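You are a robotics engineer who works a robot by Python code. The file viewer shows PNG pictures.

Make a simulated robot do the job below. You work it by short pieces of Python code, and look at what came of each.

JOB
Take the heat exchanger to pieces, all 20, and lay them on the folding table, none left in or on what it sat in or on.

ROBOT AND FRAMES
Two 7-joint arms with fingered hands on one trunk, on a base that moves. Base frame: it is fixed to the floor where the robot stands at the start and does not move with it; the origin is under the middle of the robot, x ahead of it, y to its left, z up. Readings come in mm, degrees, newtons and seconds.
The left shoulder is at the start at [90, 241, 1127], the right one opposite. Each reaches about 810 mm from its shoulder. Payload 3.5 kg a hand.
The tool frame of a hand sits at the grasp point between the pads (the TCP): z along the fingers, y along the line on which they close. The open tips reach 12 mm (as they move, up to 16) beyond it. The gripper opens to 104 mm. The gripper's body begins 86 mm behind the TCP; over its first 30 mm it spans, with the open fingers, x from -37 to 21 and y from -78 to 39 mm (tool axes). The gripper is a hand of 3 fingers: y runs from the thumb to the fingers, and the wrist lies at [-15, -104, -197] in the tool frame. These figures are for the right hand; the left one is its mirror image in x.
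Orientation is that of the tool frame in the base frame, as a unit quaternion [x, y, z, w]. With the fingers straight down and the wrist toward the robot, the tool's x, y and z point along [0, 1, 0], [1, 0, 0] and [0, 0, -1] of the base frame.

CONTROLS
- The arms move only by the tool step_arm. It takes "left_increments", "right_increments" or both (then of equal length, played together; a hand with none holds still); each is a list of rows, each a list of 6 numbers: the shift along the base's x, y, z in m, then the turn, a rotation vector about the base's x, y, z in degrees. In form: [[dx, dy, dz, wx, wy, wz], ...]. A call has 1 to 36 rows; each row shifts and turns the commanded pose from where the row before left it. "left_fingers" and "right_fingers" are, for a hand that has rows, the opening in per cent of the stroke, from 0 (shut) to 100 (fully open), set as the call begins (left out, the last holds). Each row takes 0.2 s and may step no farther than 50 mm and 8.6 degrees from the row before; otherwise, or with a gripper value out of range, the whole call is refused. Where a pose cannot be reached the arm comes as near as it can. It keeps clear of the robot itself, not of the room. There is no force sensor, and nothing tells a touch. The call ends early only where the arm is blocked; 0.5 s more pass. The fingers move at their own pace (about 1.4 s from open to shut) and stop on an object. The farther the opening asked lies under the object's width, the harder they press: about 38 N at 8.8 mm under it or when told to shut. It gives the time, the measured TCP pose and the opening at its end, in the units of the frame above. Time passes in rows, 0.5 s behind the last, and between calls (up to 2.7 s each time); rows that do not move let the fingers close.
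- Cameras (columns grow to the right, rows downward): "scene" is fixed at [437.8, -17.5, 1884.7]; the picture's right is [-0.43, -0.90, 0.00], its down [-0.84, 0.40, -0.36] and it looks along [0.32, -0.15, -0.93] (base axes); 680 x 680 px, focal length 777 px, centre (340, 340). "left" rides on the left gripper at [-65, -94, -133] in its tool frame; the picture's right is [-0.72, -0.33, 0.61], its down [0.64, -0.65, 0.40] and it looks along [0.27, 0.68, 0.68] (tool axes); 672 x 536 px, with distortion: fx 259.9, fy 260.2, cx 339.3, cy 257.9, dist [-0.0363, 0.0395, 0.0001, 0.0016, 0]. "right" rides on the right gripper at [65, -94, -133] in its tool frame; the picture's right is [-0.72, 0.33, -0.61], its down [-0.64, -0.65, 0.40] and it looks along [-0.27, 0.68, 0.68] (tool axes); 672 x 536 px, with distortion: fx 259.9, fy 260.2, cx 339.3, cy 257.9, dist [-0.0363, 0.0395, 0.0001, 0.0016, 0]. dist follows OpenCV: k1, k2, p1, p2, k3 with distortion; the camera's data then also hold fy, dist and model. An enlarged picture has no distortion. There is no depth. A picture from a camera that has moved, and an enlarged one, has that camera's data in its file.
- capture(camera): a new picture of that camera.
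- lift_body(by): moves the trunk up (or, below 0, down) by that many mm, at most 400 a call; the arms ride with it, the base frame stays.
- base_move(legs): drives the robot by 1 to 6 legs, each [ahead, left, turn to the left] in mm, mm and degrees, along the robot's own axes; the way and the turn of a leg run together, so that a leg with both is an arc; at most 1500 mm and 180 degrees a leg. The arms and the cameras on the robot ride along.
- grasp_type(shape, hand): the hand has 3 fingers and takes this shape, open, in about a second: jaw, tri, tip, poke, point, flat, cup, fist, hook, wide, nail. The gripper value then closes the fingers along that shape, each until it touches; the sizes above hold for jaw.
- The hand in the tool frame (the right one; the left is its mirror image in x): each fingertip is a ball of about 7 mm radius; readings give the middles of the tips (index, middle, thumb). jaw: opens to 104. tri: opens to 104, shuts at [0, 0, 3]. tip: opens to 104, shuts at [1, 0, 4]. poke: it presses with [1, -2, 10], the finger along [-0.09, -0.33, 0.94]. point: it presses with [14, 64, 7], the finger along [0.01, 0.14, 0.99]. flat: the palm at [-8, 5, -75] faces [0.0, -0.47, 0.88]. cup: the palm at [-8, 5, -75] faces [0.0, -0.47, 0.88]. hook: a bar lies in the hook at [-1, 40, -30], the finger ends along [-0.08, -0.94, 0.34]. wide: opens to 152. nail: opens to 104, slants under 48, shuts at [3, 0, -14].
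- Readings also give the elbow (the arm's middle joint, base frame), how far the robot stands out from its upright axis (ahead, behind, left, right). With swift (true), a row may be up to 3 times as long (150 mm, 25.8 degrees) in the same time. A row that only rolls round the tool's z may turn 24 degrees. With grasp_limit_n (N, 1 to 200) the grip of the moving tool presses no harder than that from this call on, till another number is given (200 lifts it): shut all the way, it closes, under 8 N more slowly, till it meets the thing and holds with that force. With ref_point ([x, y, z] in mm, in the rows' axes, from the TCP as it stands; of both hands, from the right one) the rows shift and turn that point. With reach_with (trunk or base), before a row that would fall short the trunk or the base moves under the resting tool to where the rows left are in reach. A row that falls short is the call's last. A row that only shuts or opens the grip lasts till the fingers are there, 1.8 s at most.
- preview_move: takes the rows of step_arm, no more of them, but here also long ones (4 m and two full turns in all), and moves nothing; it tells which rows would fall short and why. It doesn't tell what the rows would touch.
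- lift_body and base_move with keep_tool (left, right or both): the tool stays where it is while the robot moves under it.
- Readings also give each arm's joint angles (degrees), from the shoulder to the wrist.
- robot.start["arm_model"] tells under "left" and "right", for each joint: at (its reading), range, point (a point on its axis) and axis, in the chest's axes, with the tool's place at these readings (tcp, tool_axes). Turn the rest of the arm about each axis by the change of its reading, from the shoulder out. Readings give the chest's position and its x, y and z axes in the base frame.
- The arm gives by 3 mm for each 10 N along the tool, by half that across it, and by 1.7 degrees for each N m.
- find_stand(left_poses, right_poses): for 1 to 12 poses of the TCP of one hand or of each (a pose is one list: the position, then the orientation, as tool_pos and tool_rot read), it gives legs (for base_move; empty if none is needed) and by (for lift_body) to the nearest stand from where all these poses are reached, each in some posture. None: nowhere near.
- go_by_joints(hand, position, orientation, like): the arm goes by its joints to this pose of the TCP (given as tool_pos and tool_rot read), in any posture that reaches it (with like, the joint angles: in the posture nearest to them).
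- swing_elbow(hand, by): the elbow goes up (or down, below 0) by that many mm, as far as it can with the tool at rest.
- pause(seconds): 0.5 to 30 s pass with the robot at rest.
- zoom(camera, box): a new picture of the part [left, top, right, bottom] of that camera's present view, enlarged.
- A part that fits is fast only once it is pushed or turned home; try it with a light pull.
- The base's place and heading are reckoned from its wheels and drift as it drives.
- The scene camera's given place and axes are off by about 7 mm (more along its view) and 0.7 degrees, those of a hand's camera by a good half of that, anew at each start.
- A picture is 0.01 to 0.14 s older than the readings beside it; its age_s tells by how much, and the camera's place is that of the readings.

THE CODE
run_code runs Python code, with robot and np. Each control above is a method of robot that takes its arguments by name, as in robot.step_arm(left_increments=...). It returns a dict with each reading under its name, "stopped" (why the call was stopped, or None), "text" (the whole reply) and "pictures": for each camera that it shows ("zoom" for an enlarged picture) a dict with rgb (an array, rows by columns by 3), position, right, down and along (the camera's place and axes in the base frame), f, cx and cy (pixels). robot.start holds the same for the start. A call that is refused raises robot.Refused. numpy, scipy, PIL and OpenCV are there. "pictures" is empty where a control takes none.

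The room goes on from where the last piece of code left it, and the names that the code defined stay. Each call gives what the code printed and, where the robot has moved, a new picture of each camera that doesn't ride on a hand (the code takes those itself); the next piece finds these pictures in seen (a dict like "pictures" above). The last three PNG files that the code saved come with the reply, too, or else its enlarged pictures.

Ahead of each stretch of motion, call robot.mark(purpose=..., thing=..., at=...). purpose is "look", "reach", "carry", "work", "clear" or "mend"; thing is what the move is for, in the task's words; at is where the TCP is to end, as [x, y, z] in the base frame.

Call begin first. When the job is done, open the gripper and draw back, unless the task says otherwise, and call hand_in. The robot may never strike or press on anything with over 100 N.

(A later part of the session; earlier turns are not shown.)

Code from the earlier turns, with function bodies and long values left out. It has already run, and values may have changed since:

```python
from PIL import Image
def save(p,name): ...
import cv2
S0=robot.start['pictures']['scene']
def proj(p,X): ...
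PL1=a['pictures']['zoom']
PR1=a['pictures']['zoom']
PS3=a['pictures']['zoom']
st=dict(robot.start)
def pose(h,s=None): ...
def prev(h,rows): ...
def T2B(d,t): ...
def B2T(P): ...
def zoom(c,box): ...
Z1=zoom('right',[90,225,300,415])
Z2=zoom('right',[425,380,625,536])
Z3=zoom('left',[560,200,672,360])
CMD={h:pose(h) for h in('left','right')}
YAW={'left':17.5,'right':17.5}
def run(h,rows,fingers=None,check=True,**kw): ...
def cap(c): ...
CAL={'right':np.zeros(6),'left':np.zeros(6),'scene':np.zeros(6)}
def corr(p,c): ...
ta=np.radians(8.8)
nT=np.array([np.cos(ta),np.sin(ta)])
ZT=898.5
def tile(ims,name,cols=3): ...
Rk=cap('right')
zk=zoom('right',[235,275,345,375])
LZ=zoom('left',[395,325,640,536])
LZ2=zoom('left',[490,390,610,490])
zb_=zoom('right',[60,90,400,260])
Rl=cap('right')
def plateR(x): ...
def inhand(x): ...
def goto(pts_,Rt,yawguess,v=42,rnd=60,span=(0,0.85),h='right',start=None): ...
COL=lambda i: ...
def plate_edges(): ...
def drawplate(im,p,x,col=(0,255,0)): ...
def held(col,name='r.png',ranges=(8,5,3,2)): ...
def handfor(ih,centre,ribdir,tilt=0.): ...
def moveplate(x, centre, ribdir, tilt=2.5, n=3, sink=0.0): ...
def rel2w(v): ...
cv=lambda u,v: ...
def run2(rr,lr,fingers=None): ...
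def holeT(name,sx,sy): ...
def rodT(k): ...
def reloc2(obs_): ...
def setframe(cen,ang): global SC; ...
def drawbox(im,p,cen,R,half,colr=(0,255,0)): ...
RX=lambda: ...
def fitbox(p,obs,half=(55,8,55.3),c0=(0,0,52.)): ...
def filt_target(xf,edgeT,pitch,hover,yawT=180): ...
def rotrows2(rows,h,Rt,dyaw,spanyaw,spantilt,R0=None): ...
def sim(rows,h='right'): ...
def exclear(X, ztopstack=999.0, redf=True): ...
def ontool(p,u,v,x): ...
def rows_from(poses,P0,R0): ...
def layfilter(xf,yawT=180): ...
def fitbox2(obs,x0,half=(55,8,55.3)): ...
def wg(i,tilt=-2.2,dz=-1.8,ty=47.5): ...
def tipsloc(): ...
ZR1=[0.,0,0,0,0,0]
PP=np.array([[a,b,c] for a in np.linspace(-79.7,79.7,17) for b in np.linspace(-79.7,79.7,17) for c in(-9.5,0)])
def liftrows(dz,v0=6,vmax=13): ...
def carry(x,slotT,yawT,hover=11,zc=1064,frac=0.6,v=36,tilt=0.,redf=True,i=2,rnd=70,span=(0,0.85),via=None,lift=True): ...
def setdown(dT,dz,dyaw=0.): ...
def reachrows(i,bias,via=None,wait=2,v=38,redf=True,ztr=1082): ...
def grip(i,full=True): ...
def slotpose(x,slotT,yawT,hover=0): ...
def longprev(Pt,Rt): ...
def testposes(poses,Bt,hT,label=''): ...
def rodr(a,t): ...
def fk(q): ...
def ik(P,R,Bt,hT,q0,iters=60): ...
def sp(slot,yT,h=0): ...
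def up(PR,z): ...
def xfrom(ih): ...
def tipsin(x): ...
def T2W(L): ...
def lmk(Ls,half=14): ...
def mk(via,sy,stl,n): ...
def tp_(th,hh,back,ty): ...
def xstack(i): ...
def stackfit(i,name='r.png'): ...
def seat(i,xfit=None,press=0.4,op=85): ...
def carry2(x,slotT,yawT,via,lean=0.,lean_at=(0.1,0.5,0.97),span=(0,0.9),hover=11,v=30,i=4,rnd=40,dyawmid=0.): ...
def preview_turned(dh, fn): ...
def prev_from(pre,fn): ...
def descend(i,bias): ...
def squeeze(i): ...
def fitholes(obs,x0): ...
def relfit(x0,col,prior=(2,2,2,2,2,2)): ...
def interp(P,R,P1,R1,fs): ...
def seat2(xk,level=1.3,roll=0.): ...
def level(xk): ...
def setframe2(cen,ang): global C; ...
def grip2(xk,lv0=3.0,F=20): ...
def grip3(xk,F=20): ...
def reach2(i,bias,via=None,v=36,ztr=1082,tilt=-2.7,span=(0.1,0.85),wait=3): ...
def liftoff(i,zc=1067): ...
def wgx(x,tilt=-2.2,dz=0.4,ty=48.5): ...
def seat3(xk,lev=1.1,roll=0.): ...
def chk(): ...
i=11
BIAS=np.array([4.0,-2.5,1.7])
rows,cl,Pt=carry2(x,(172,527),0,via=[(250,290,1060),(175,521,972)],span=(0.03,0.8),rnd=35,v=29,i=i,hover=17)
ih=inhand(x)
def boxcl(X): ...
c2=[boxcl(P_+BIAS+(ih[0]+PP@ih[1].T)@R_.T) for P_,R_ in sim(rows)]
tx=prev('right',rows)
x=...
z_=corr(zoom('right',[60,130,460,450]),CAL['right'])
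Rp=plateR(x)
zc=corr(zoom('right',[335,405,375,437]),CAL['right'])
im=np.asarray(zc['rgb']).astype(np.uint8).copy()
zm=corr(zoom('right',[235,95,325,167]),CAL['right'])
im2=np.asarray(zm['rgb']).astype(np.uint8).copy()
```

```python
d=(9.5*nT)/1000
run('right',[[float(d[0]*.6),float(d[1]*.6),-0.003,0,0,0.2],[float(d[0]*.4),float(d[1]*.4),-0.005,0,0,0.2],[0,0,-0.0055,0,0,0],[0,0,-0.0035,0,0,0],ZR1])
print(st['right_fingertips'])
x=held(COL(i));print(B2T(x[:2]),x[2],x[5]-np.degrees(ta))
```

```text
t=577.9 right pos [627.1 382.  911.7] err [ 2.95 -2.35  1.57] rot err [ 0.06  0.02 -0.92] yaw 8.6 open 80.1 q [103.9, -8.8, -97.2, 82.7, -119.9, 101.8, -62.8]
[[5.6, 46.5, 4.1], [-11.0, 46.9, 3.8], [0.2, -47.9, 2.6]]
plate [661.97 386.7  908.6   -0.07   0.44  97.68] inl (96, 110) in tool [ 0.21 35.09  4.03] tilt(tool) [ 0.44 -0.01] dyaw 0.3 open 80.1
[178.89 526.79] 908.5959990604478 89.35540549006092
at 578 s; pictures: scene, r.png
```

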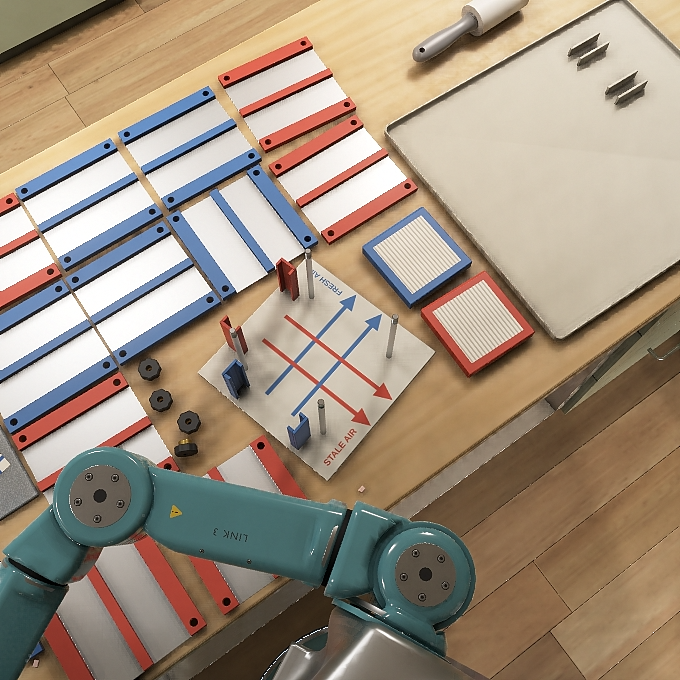

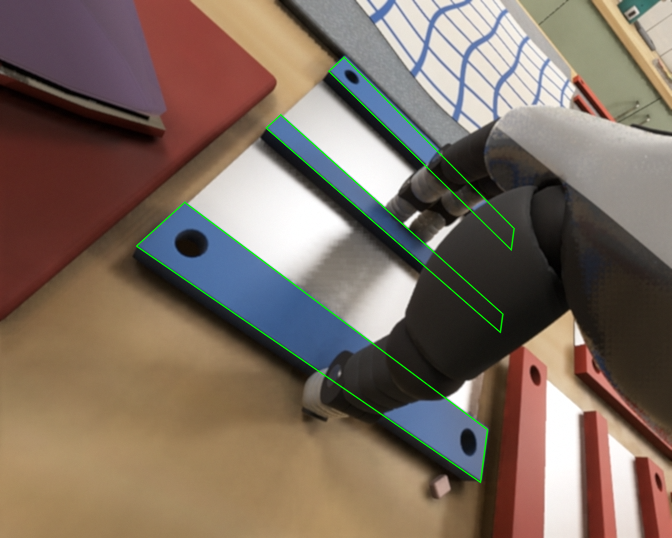

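```python
import os,glob as _g
print(sorted([(f,os.path.getsize(f)) for f in _g.glob('*.png')]))
def ispic(v): return isinstance(v,dict) and 'rgb' in v and 'position' in v
pics=[]
def walk(n,v,dep=0):
    if ispic(v): pics.append((n,v))
    elif dep<3 and isinstance(v,(list,tuple)) and len(v)<80:
        for k,u in enumerate(v): walk(f'{n}[{k}]',u,dep+1)
    elif dep<3 and isinstance(v,dict) and len(v)<80:
        for k,u in v.items(): walk(f'{n}[{k!r}]',u,dep+1)
for n,v in list(globals().items()):
    if n not in('pics','v','n','u'): walk(n,v)
seen_=set()
for n,v in pics:
    key=id(v['rgb'])
    if key in seen_: continue
    seen_.add(key);print(n,np.round(v['position']),round(v['f']),np.asarray(v['rgb']).shape)
print(os.getcwd())
```

```text
[('l.png', 474605), ('o.png', 632100), ('o1.png', 385231), ('o2.png', 394200), ('o3.png', 429060), ('r.png', 446170), ('r0.png', 371591), ('r2.png', 471359), ('s.png', 640005), ('s2.png', 622477), ('t.png', 1475537), ('t1.png', 565402), ('t2.png', 431372), ('z.png', 451882), ('z0.png', 368379), ('z1.png', 367162), ('z2.png', 645159), ('z3.png', 398706), ('zt.png', 735478), ('zt0.png', 369121)]
seen['scene'] [ 438.  -18. 1885.] 777 (680, 680, 3)
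r [ 670.   28. 1196.] 260 (536, 672, 3)
l [ 303.  656. 1411.] 260 (536, 672, 3)
PL0 [ 456.   67. 1441.] 604 (538, 672, 3)
PR0 [ 325. -153. 1455.] 865 (538, 672, 3)
PS1 [ 438.  -18. 1885.] 1531 (680, 680, 3)
p [ 811.  227. 1056.] 438 (538, 672, 3)
PS0 [ 438.  -18. 1885.] 1761 (680, 680, 3)
S0 [ 438.  -18. 1885.] 777 (680, 680, 3)
s [ 438.  -18. 1885.] 777 (680, 680, 3)
PL1 [ 456.   67. 1441.] 1263 (538, 672, 3)
PR1 [ 325. -153. 1455.] 1540 (538, 672, 3)
PS2 [ 438.  -18. 1885.] 3522 (680, 680, 3)
LF0 [ 456.   67. 1441.] 260 (536, 672, 3)
RF0 [ 325. -153. 1455.] 260 (536, 672, 3)
z [ -92.  157. 1896.] 2032 (680, 680, 3)
PS3 [ 438.  -18. 1885.] 4676 (680, 680, 3)
st['pictures']['right'] [ 325. -153. 1455.] 260 (536, 672, 3)
st['pictures']['left'] [ 456.   67. 1441.] 260 (536, 672, 3)
Rr [ 663. -131. 1238.] 260 (536, 672, 3)
Z1 [ 616. -163. 1454.] 730 (538, 672, 3)
obs[0][0] [1050.    1. 1059.] 391 (538, 672, 3)
Z2 [ 616. -163. 1454.] 901 (538, 672, 3)
Z3 [ 674.   87. 1441.] 874 (538, 672, 3)
OBS[4][0] [ 663. -131. 1238.] 1429 (538, 672, 3)
OBS[5][0] [ 663. -131. 1238.] 1441 (538, 672, 3)
OBS[6][0] [ 663. -131. 1238.] 1429 (538, 672, 3)
OBS[7][0] [ 663. -131. 1238.] 1437 (538, 672, 3)
OBS[8][0] [ 841. -227. 1241.] 1433 (538, 672, 3)
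OBS[9][0] [ 841. -227. 1241.] 1443 (538, 672, 3)
OBS[10][0] [ 663. -331. 1206.] 1438 (538, 672, 3)
OBS[11][0] [ 663. -331. 1206.] 1444 (538, 672, 3)
full [ 619. -222. 1172.] 260 (536, 672, 3)
o3[2][0] [ 663. -331. 1206.] 1447 (538, 672, 3)
o3[3][0] [ 663. -331. 1206.] 1444 (538, 672, 3)
zc [ 513.  431. 1059.] 3270 (538, 672, 3)
H0 [ 662. -330. 1175.] 816 (538, 672, 3)
H1 [ 844. -251. 1175.] 816 (538, 672, 3)
H2 [ 617. -218. 1173.] 816 (538, 672, 3)
H2z [ 617. -218. 1173.] 1537 (538, 672, 3)
fl [ 678.   90. 1438.] 260 (536, 672, 3)
H3 [ 617. -217. 1176.] 816 (538, 672, 3)
H4 [ 647. -318. 1174.] 816 (538, 672, 3)
H5 [ 617. -258. 1175.] 816 (538, 672, 3)
H6 [ 642. -312. 1173.] 816 (538, 672, 3)
H7 [ 616. -257. 1176.] 816 (538, 672, 3)
H8 [ 643. -313. 1175.] 816 (538, 672, 3)
H9 [ 618. -257. 1177.] 816 (538, 672, 3)
Ha [ 794.  -57. 1163.] 992 (538, 672, 3)
Sa [ 438.  -18. 1885.] 4676 (680, 680, 3)
Sb [ 438.  -18. 1885.] 4676 (680, 680, 3)
Hb [ 796.  -57. 1176.] 992 (538, 672, 3)
Sc [ 438.  -18. 1885.] 4676 (680, 680, 3)
Sd [ 438.  -18. 1885.] 4676 (680, 680, 3)
S1 [ 438.  -18. 1885.] 777 (680, 680, 3)
LFn [ 678.   90. 1438.] 260 (536, 672, 3)
za [ 438.  -18. 1885.] 4803 (680, 680, 3)
zb [ 675.   87. 1440.] 1616 (538, 672, 3)
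zc_ [ 675.   87. 1440.] 1070 (538, 672, 3)
zd [ 438.  -18. 1885.] 4403 (680, 680, 3)
Hn [ 617. -257. 1217.] 816 (538, 672, 3)
Rn [ 752.   62. 1215.] 260 (536, 672, 3)
zq [ 617. -257. 1217.] 1386 (538, 672, 3)
zr [ 617. -257. 1217.] 1382 (538, 672, 3)
zs [ 449.  -21. 1896.] 3302 (680, 680, 3)
Ss [ 438.  -19. 1896.] 4676 (680, 680, 3)
ob['FL'][0] [ 791.  -48. 1206.] 1531 (538, 672, 3)
ob['FR'][0] [ 791.  -48. 1206.] 1536 (538, 672, 3)
ob['NL'][0] [ 791.  -48. 1206.] 1547 (538, 672, 3)
z_ [ 513.  431. 1059.] 434 (538, 672, 3)
zF [ 438.  -18. 1885.] 2402 (680, 680, 3)
Rk [ 704.  -49. 1229.] 260 (536, 672, 3)
zk [ 704.  -49. 1229.] 1384 (538, 672, 3)
LZ [ 744. -283. 1539.] 668 (538, 672, 3)
LZ2 [ 744. -283. 1539.] 1391 (538, 672, 3)
zs2 [ 448.  -20. 1896.] 3774 (680, 680, 3)
Rl [ 731. -956. 1122.] 260 (536, 672, 3)
zb_ [ 727. -956. 1060.] 515 (538, 672, 3)
Rc [ 724. -959. 1059.] 260 (536, 672, 3)
ZSfront [ 438.  -18. 1885.] 4676 (680, 680, 3)
ZR_['FL'] [ 752.   62. 1215.] 1540 (538, 672, 3)
ZR_['FR'] [ 752.   62. 1215.] 1534 (538, 672, 3)
ZR_['crumb'] [ 752.   62. 1215.] 1536 (538, 672, 3)
ZR_['B2'] [ 752.   62. 1215.] 1023 (538, 672, 3)
Rpc [ 787.  -50. 1205.] 260 (536, 672, 3)
pr [ 752.   62. 1215.] 260 (536, 672, 3)
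z2 [ 621. -144. 1193.] 2159 (538, 672, 3)
p2 [ 748.  -92. 1295.] 749 (538, 672, 3)
ps [ 449.  -21. 1896.] 777 (680, 680, 3)
ph [ 649.  355. 1046.] 923 (538, 672, 3)
z1 [ 621. -144. 1193.] 2856 (538, 672, 3)
pc [ 513.  431. 1059.] 260 (536, 672, 3)
zs_[0] [ 628. -146. 1228.] 3270 (538, 672, 3)
zs_[1] [ 628. -146. 1228.] 3270 (538, 672, 3)
zs_[2] [ 628. -146. 1228.] 3270 (538, 672, 3)
zs_[3] [ 628. -146. 1228.] 3270 (538, 672, 3)
zs_[4] [ 628. -146. 1228.] 3270 (538, 672, 3)
zs_[5] [ 628. -146. 1228.] 3270 (538, 672, 3)
obs2[0][0] [ 448.  -20. 1896.] 2642 (680, 680, 3)
obs2[3][0] [ 623. -148. 1192.] 391 (538, 672, 3)
zm [ 513.  431. 1059.] 1910 (538, 672, 3)
/workdir/runs/start0
at 578 s; pictures: none, as the robot has not moved
```

```python
def A(p): return cv2.resize(np.asarray(p['rgb']).astype(np.uint8),(672,536))
tile([A(PS3),A(PR1),A(PL1),A(Z1)],'a.png',2)
tile([A(LZ),A(LZ2),A(Rl),A(zb_)],'b.png',2)
tile([A(Z2),A(Z3),A(Rk),A(zk)],'c.png',2)
```

```text
at 578 s; pictures: a.png, b.png, c.png
```

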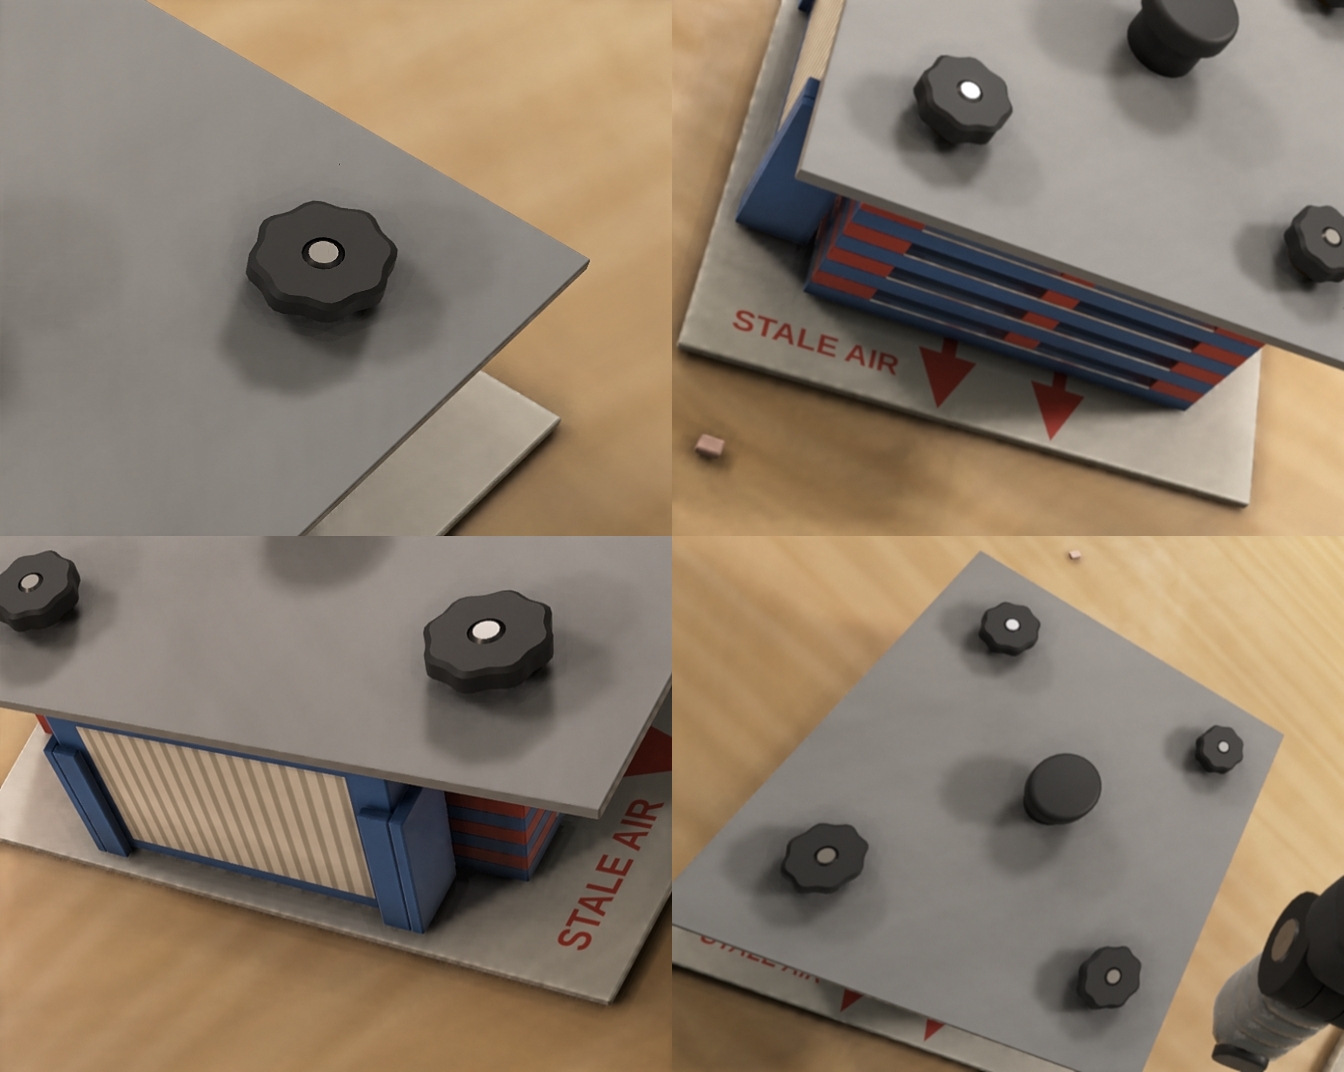

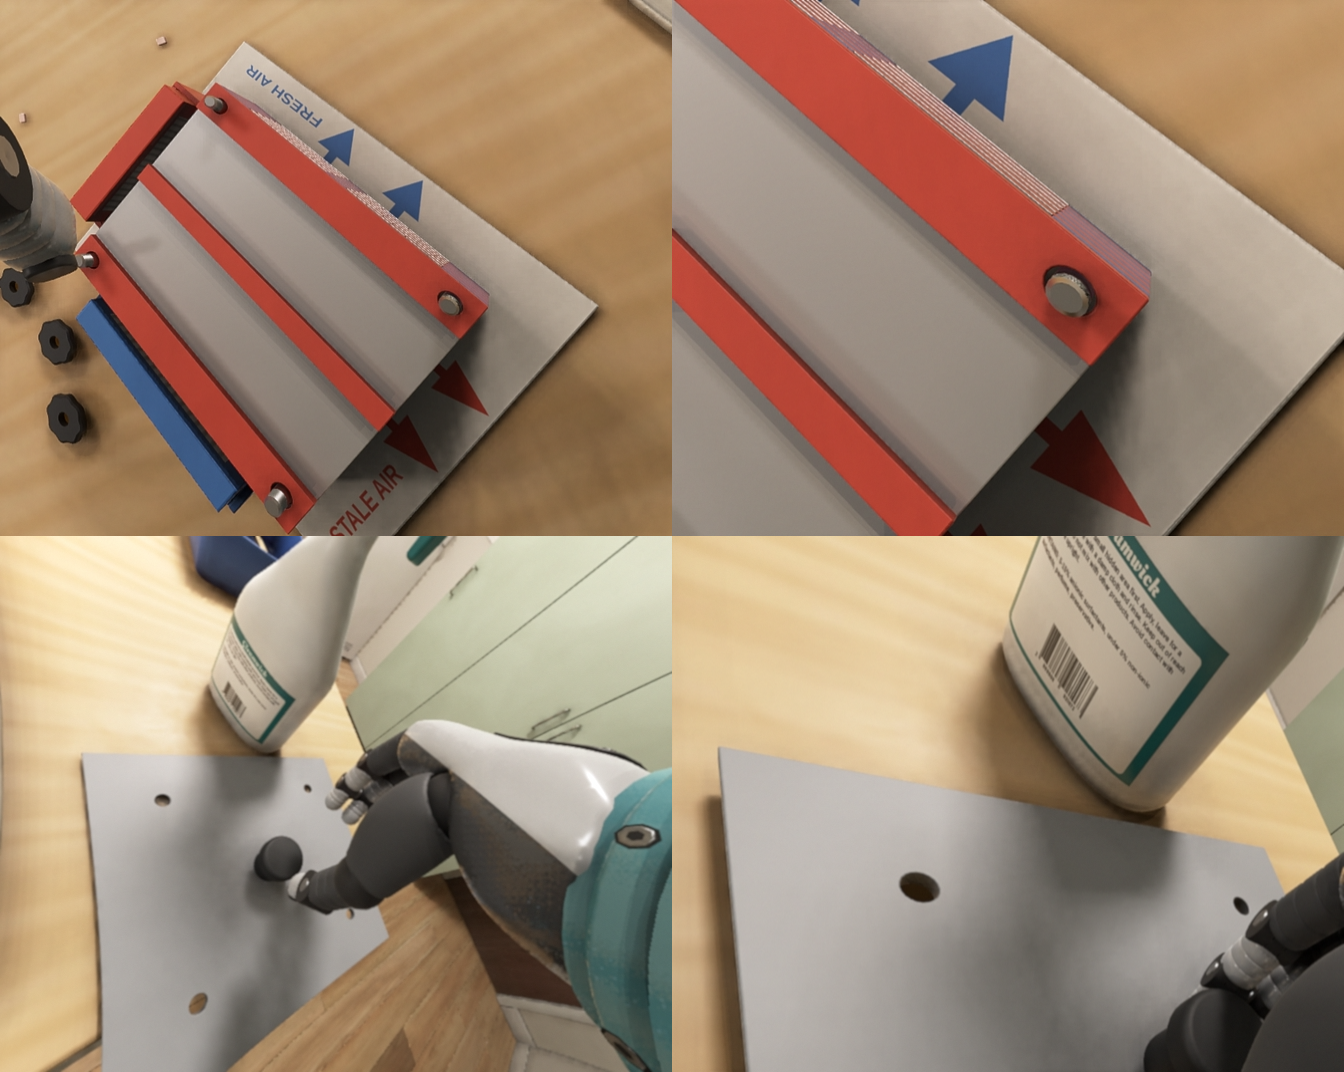

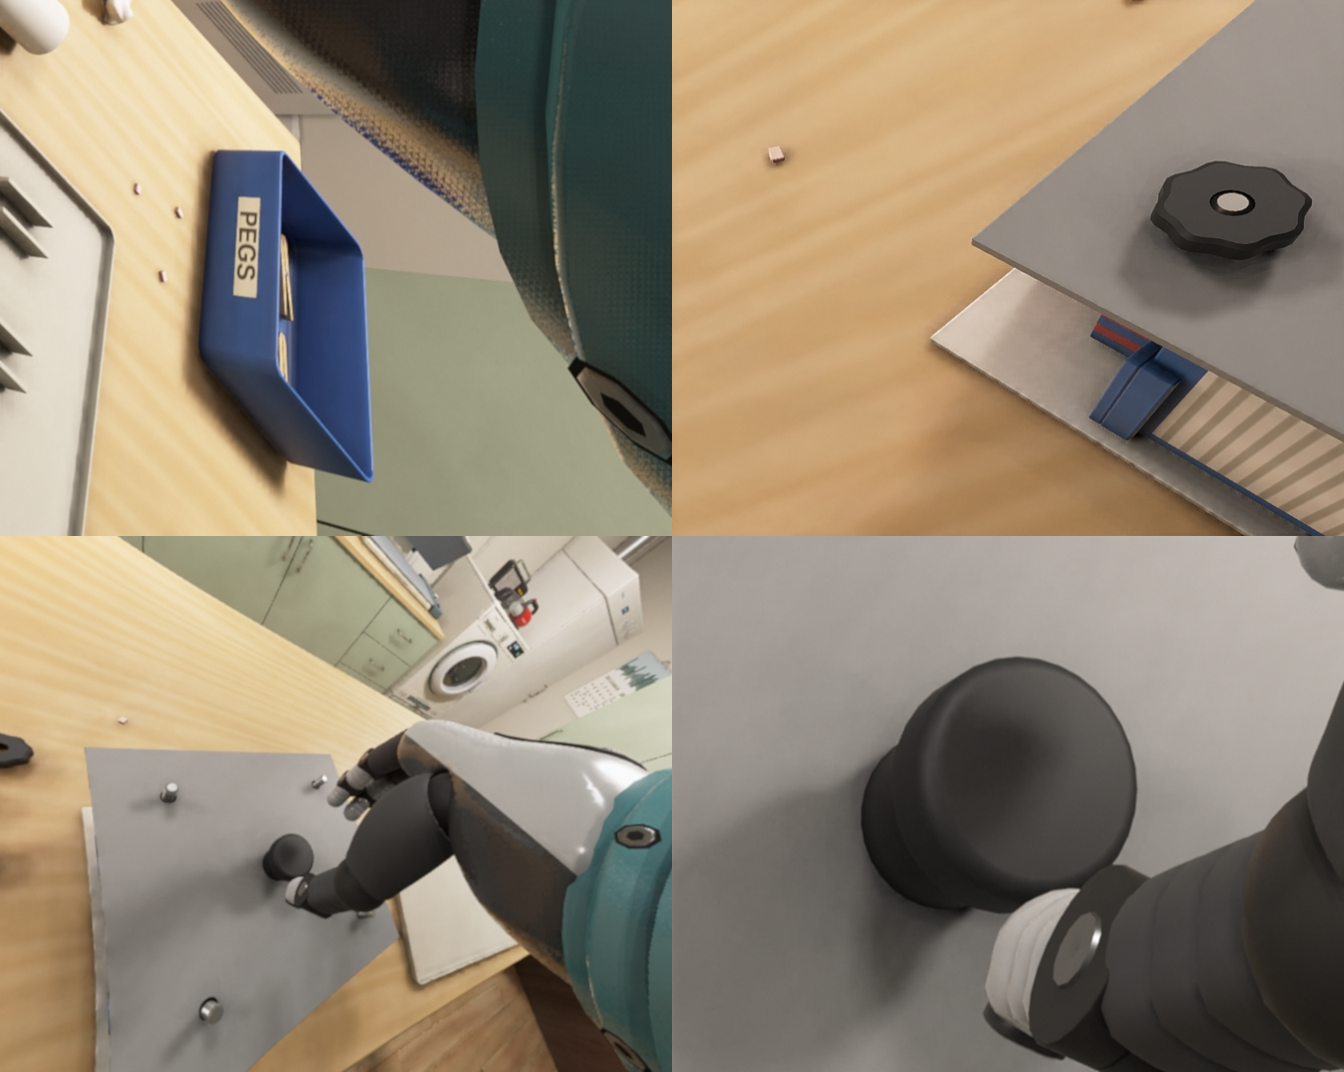

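```python
P=CMD['right'][0]+[0,0,9];Rg=CMD['right'][1]
end=np.r_[T2B(20,440),1150]
rows=[ZR1]*3+[[0,0,0.009,0,0,0]]+goto([P+[0,0,70],end],Rg,YAW['right'],v=38,rnd=45,span=(0.1,0.9),start=P)
tx=prev('right',rows);print(len(rows),tx)
if 'every row' in tx:
    robot.mark(purpose='clear',thing='heat exchanger plate 12',at=[float(a) for a in end])
    run('right',rows,fingers=100)
    save(cap('right'),'r.png')
```

```text
13 every row is in reach
right fingertips at the last pose, as now bent (base frame): [[566.0, 287.0, 1149.0], [569.0, 271.0, 1149.0], [473.0, 269.0, 1147.0]]
t=585.9 right pos [ 517.1  275.2 1151.8] err [-0.22 -2.62  1.8 ] rot err [ 0.08 -0.14 -1.09] yaw 8.6 open 96.8 q [152.9, -3.6, -89.1, 97.5, -70.2, 104.5, -56.6]
at 586 s; pictures: scene, r.png
```

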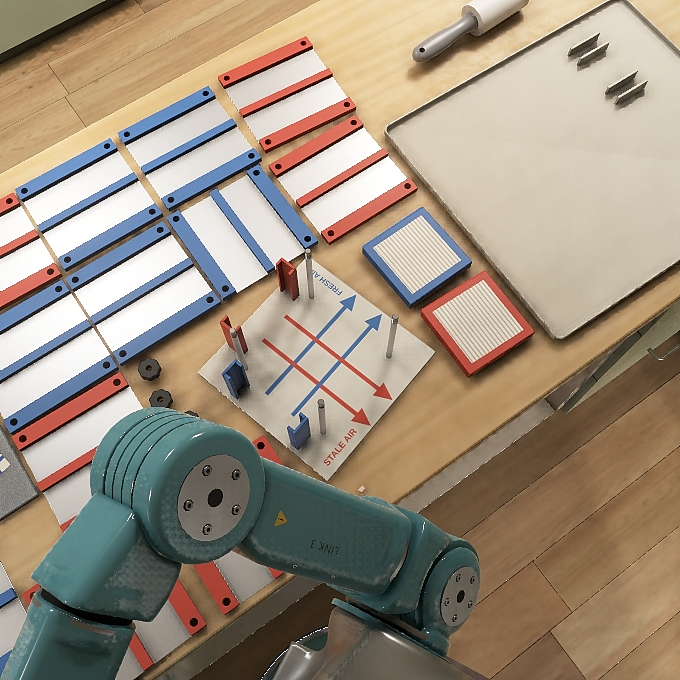

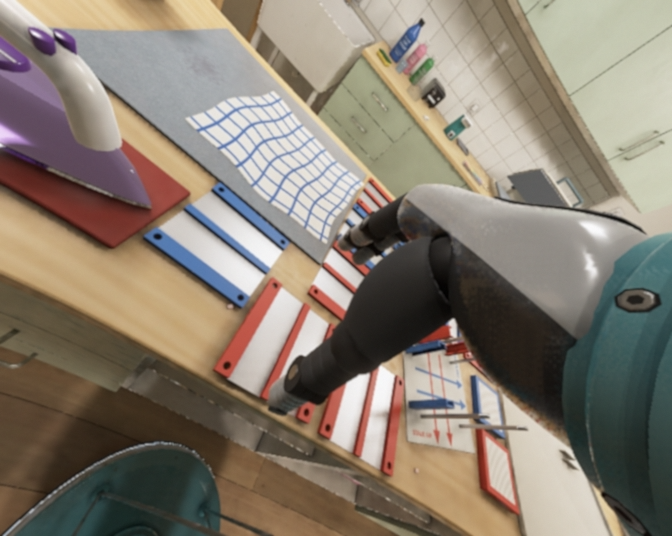

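```python
a=zoom('scene',[190,240,440,490]);b=zoom('scene',[350,195,545,390]);c=zoom('right',[120,160,400,420]);d_=zoom('right',[390,330,590,520])
tile([A(a),A(b),A(c),A(d_)],'a.png',2)
z0_=cv2.resize(np.asarray(S0['rgb']).astype(np.uint8),(680,680));z1_=np.asarray(cap('scene')['rgb']).astype(np.uint8)
Image.fromarray(np.hstack([z0_,z1_])).save('b.png')
print(st['right_opening'],st['left_opening'],pose('left')[0])
```

```text
96.8 103.2 [ 264.2  759.5 1279.6]
at 589 s; pictures: a.png, b.png
```

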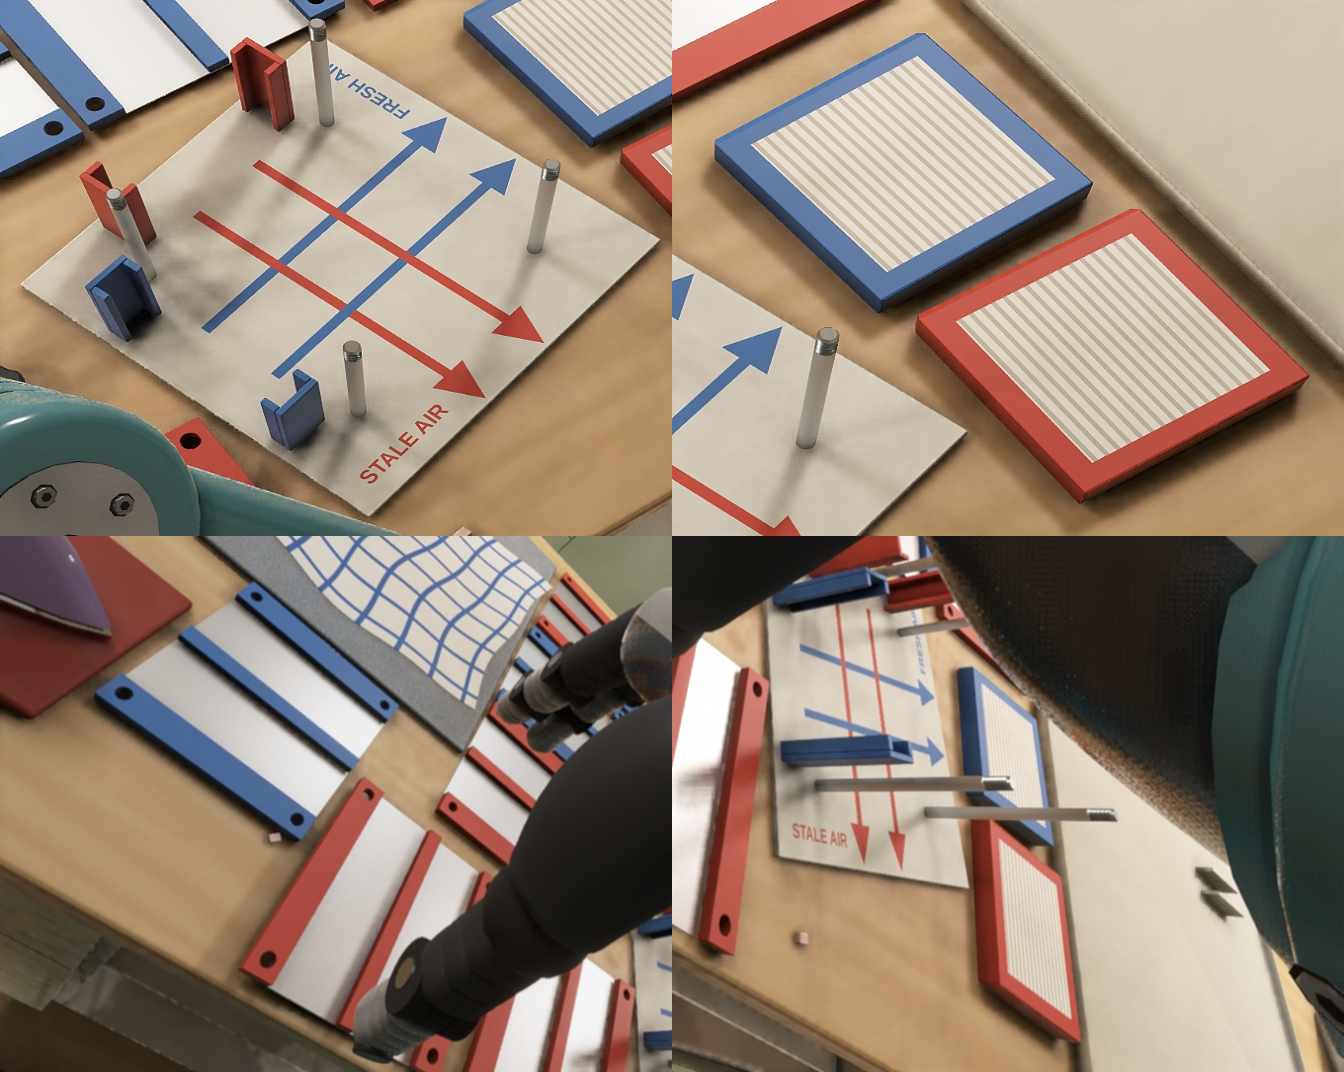

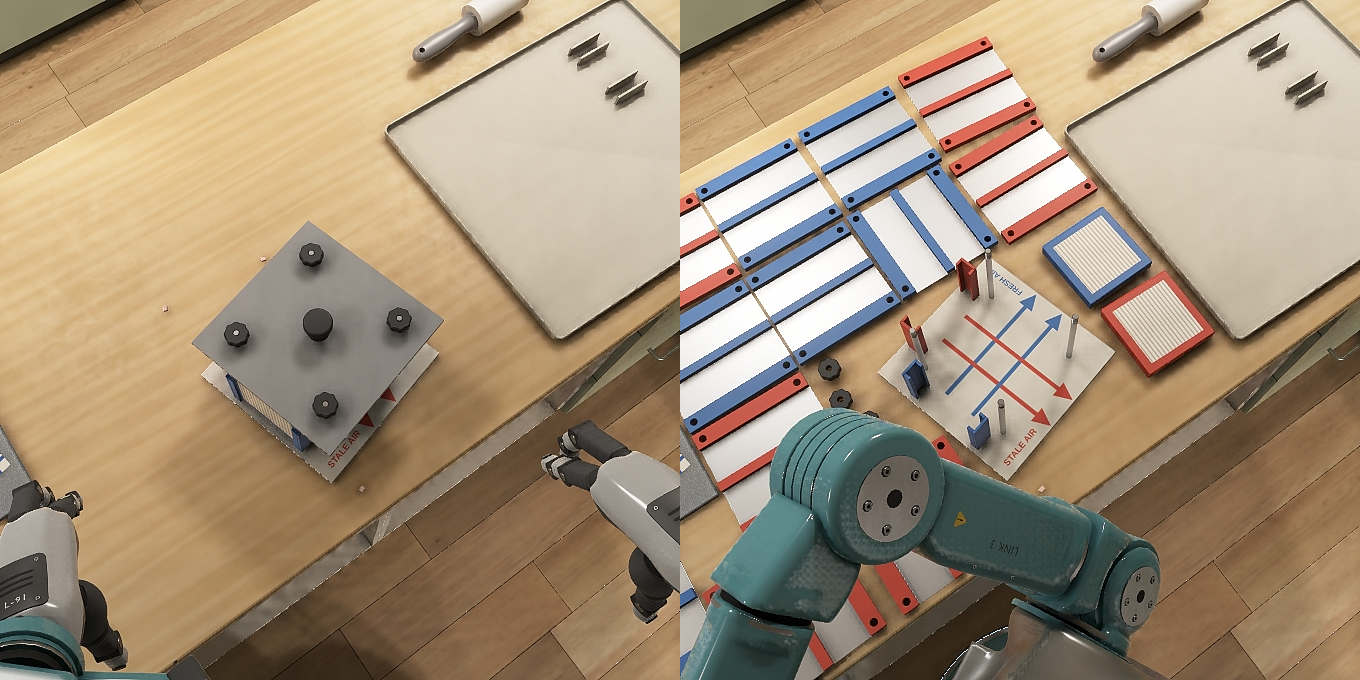

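Request:
hand_in()

```text
Handed in.
```

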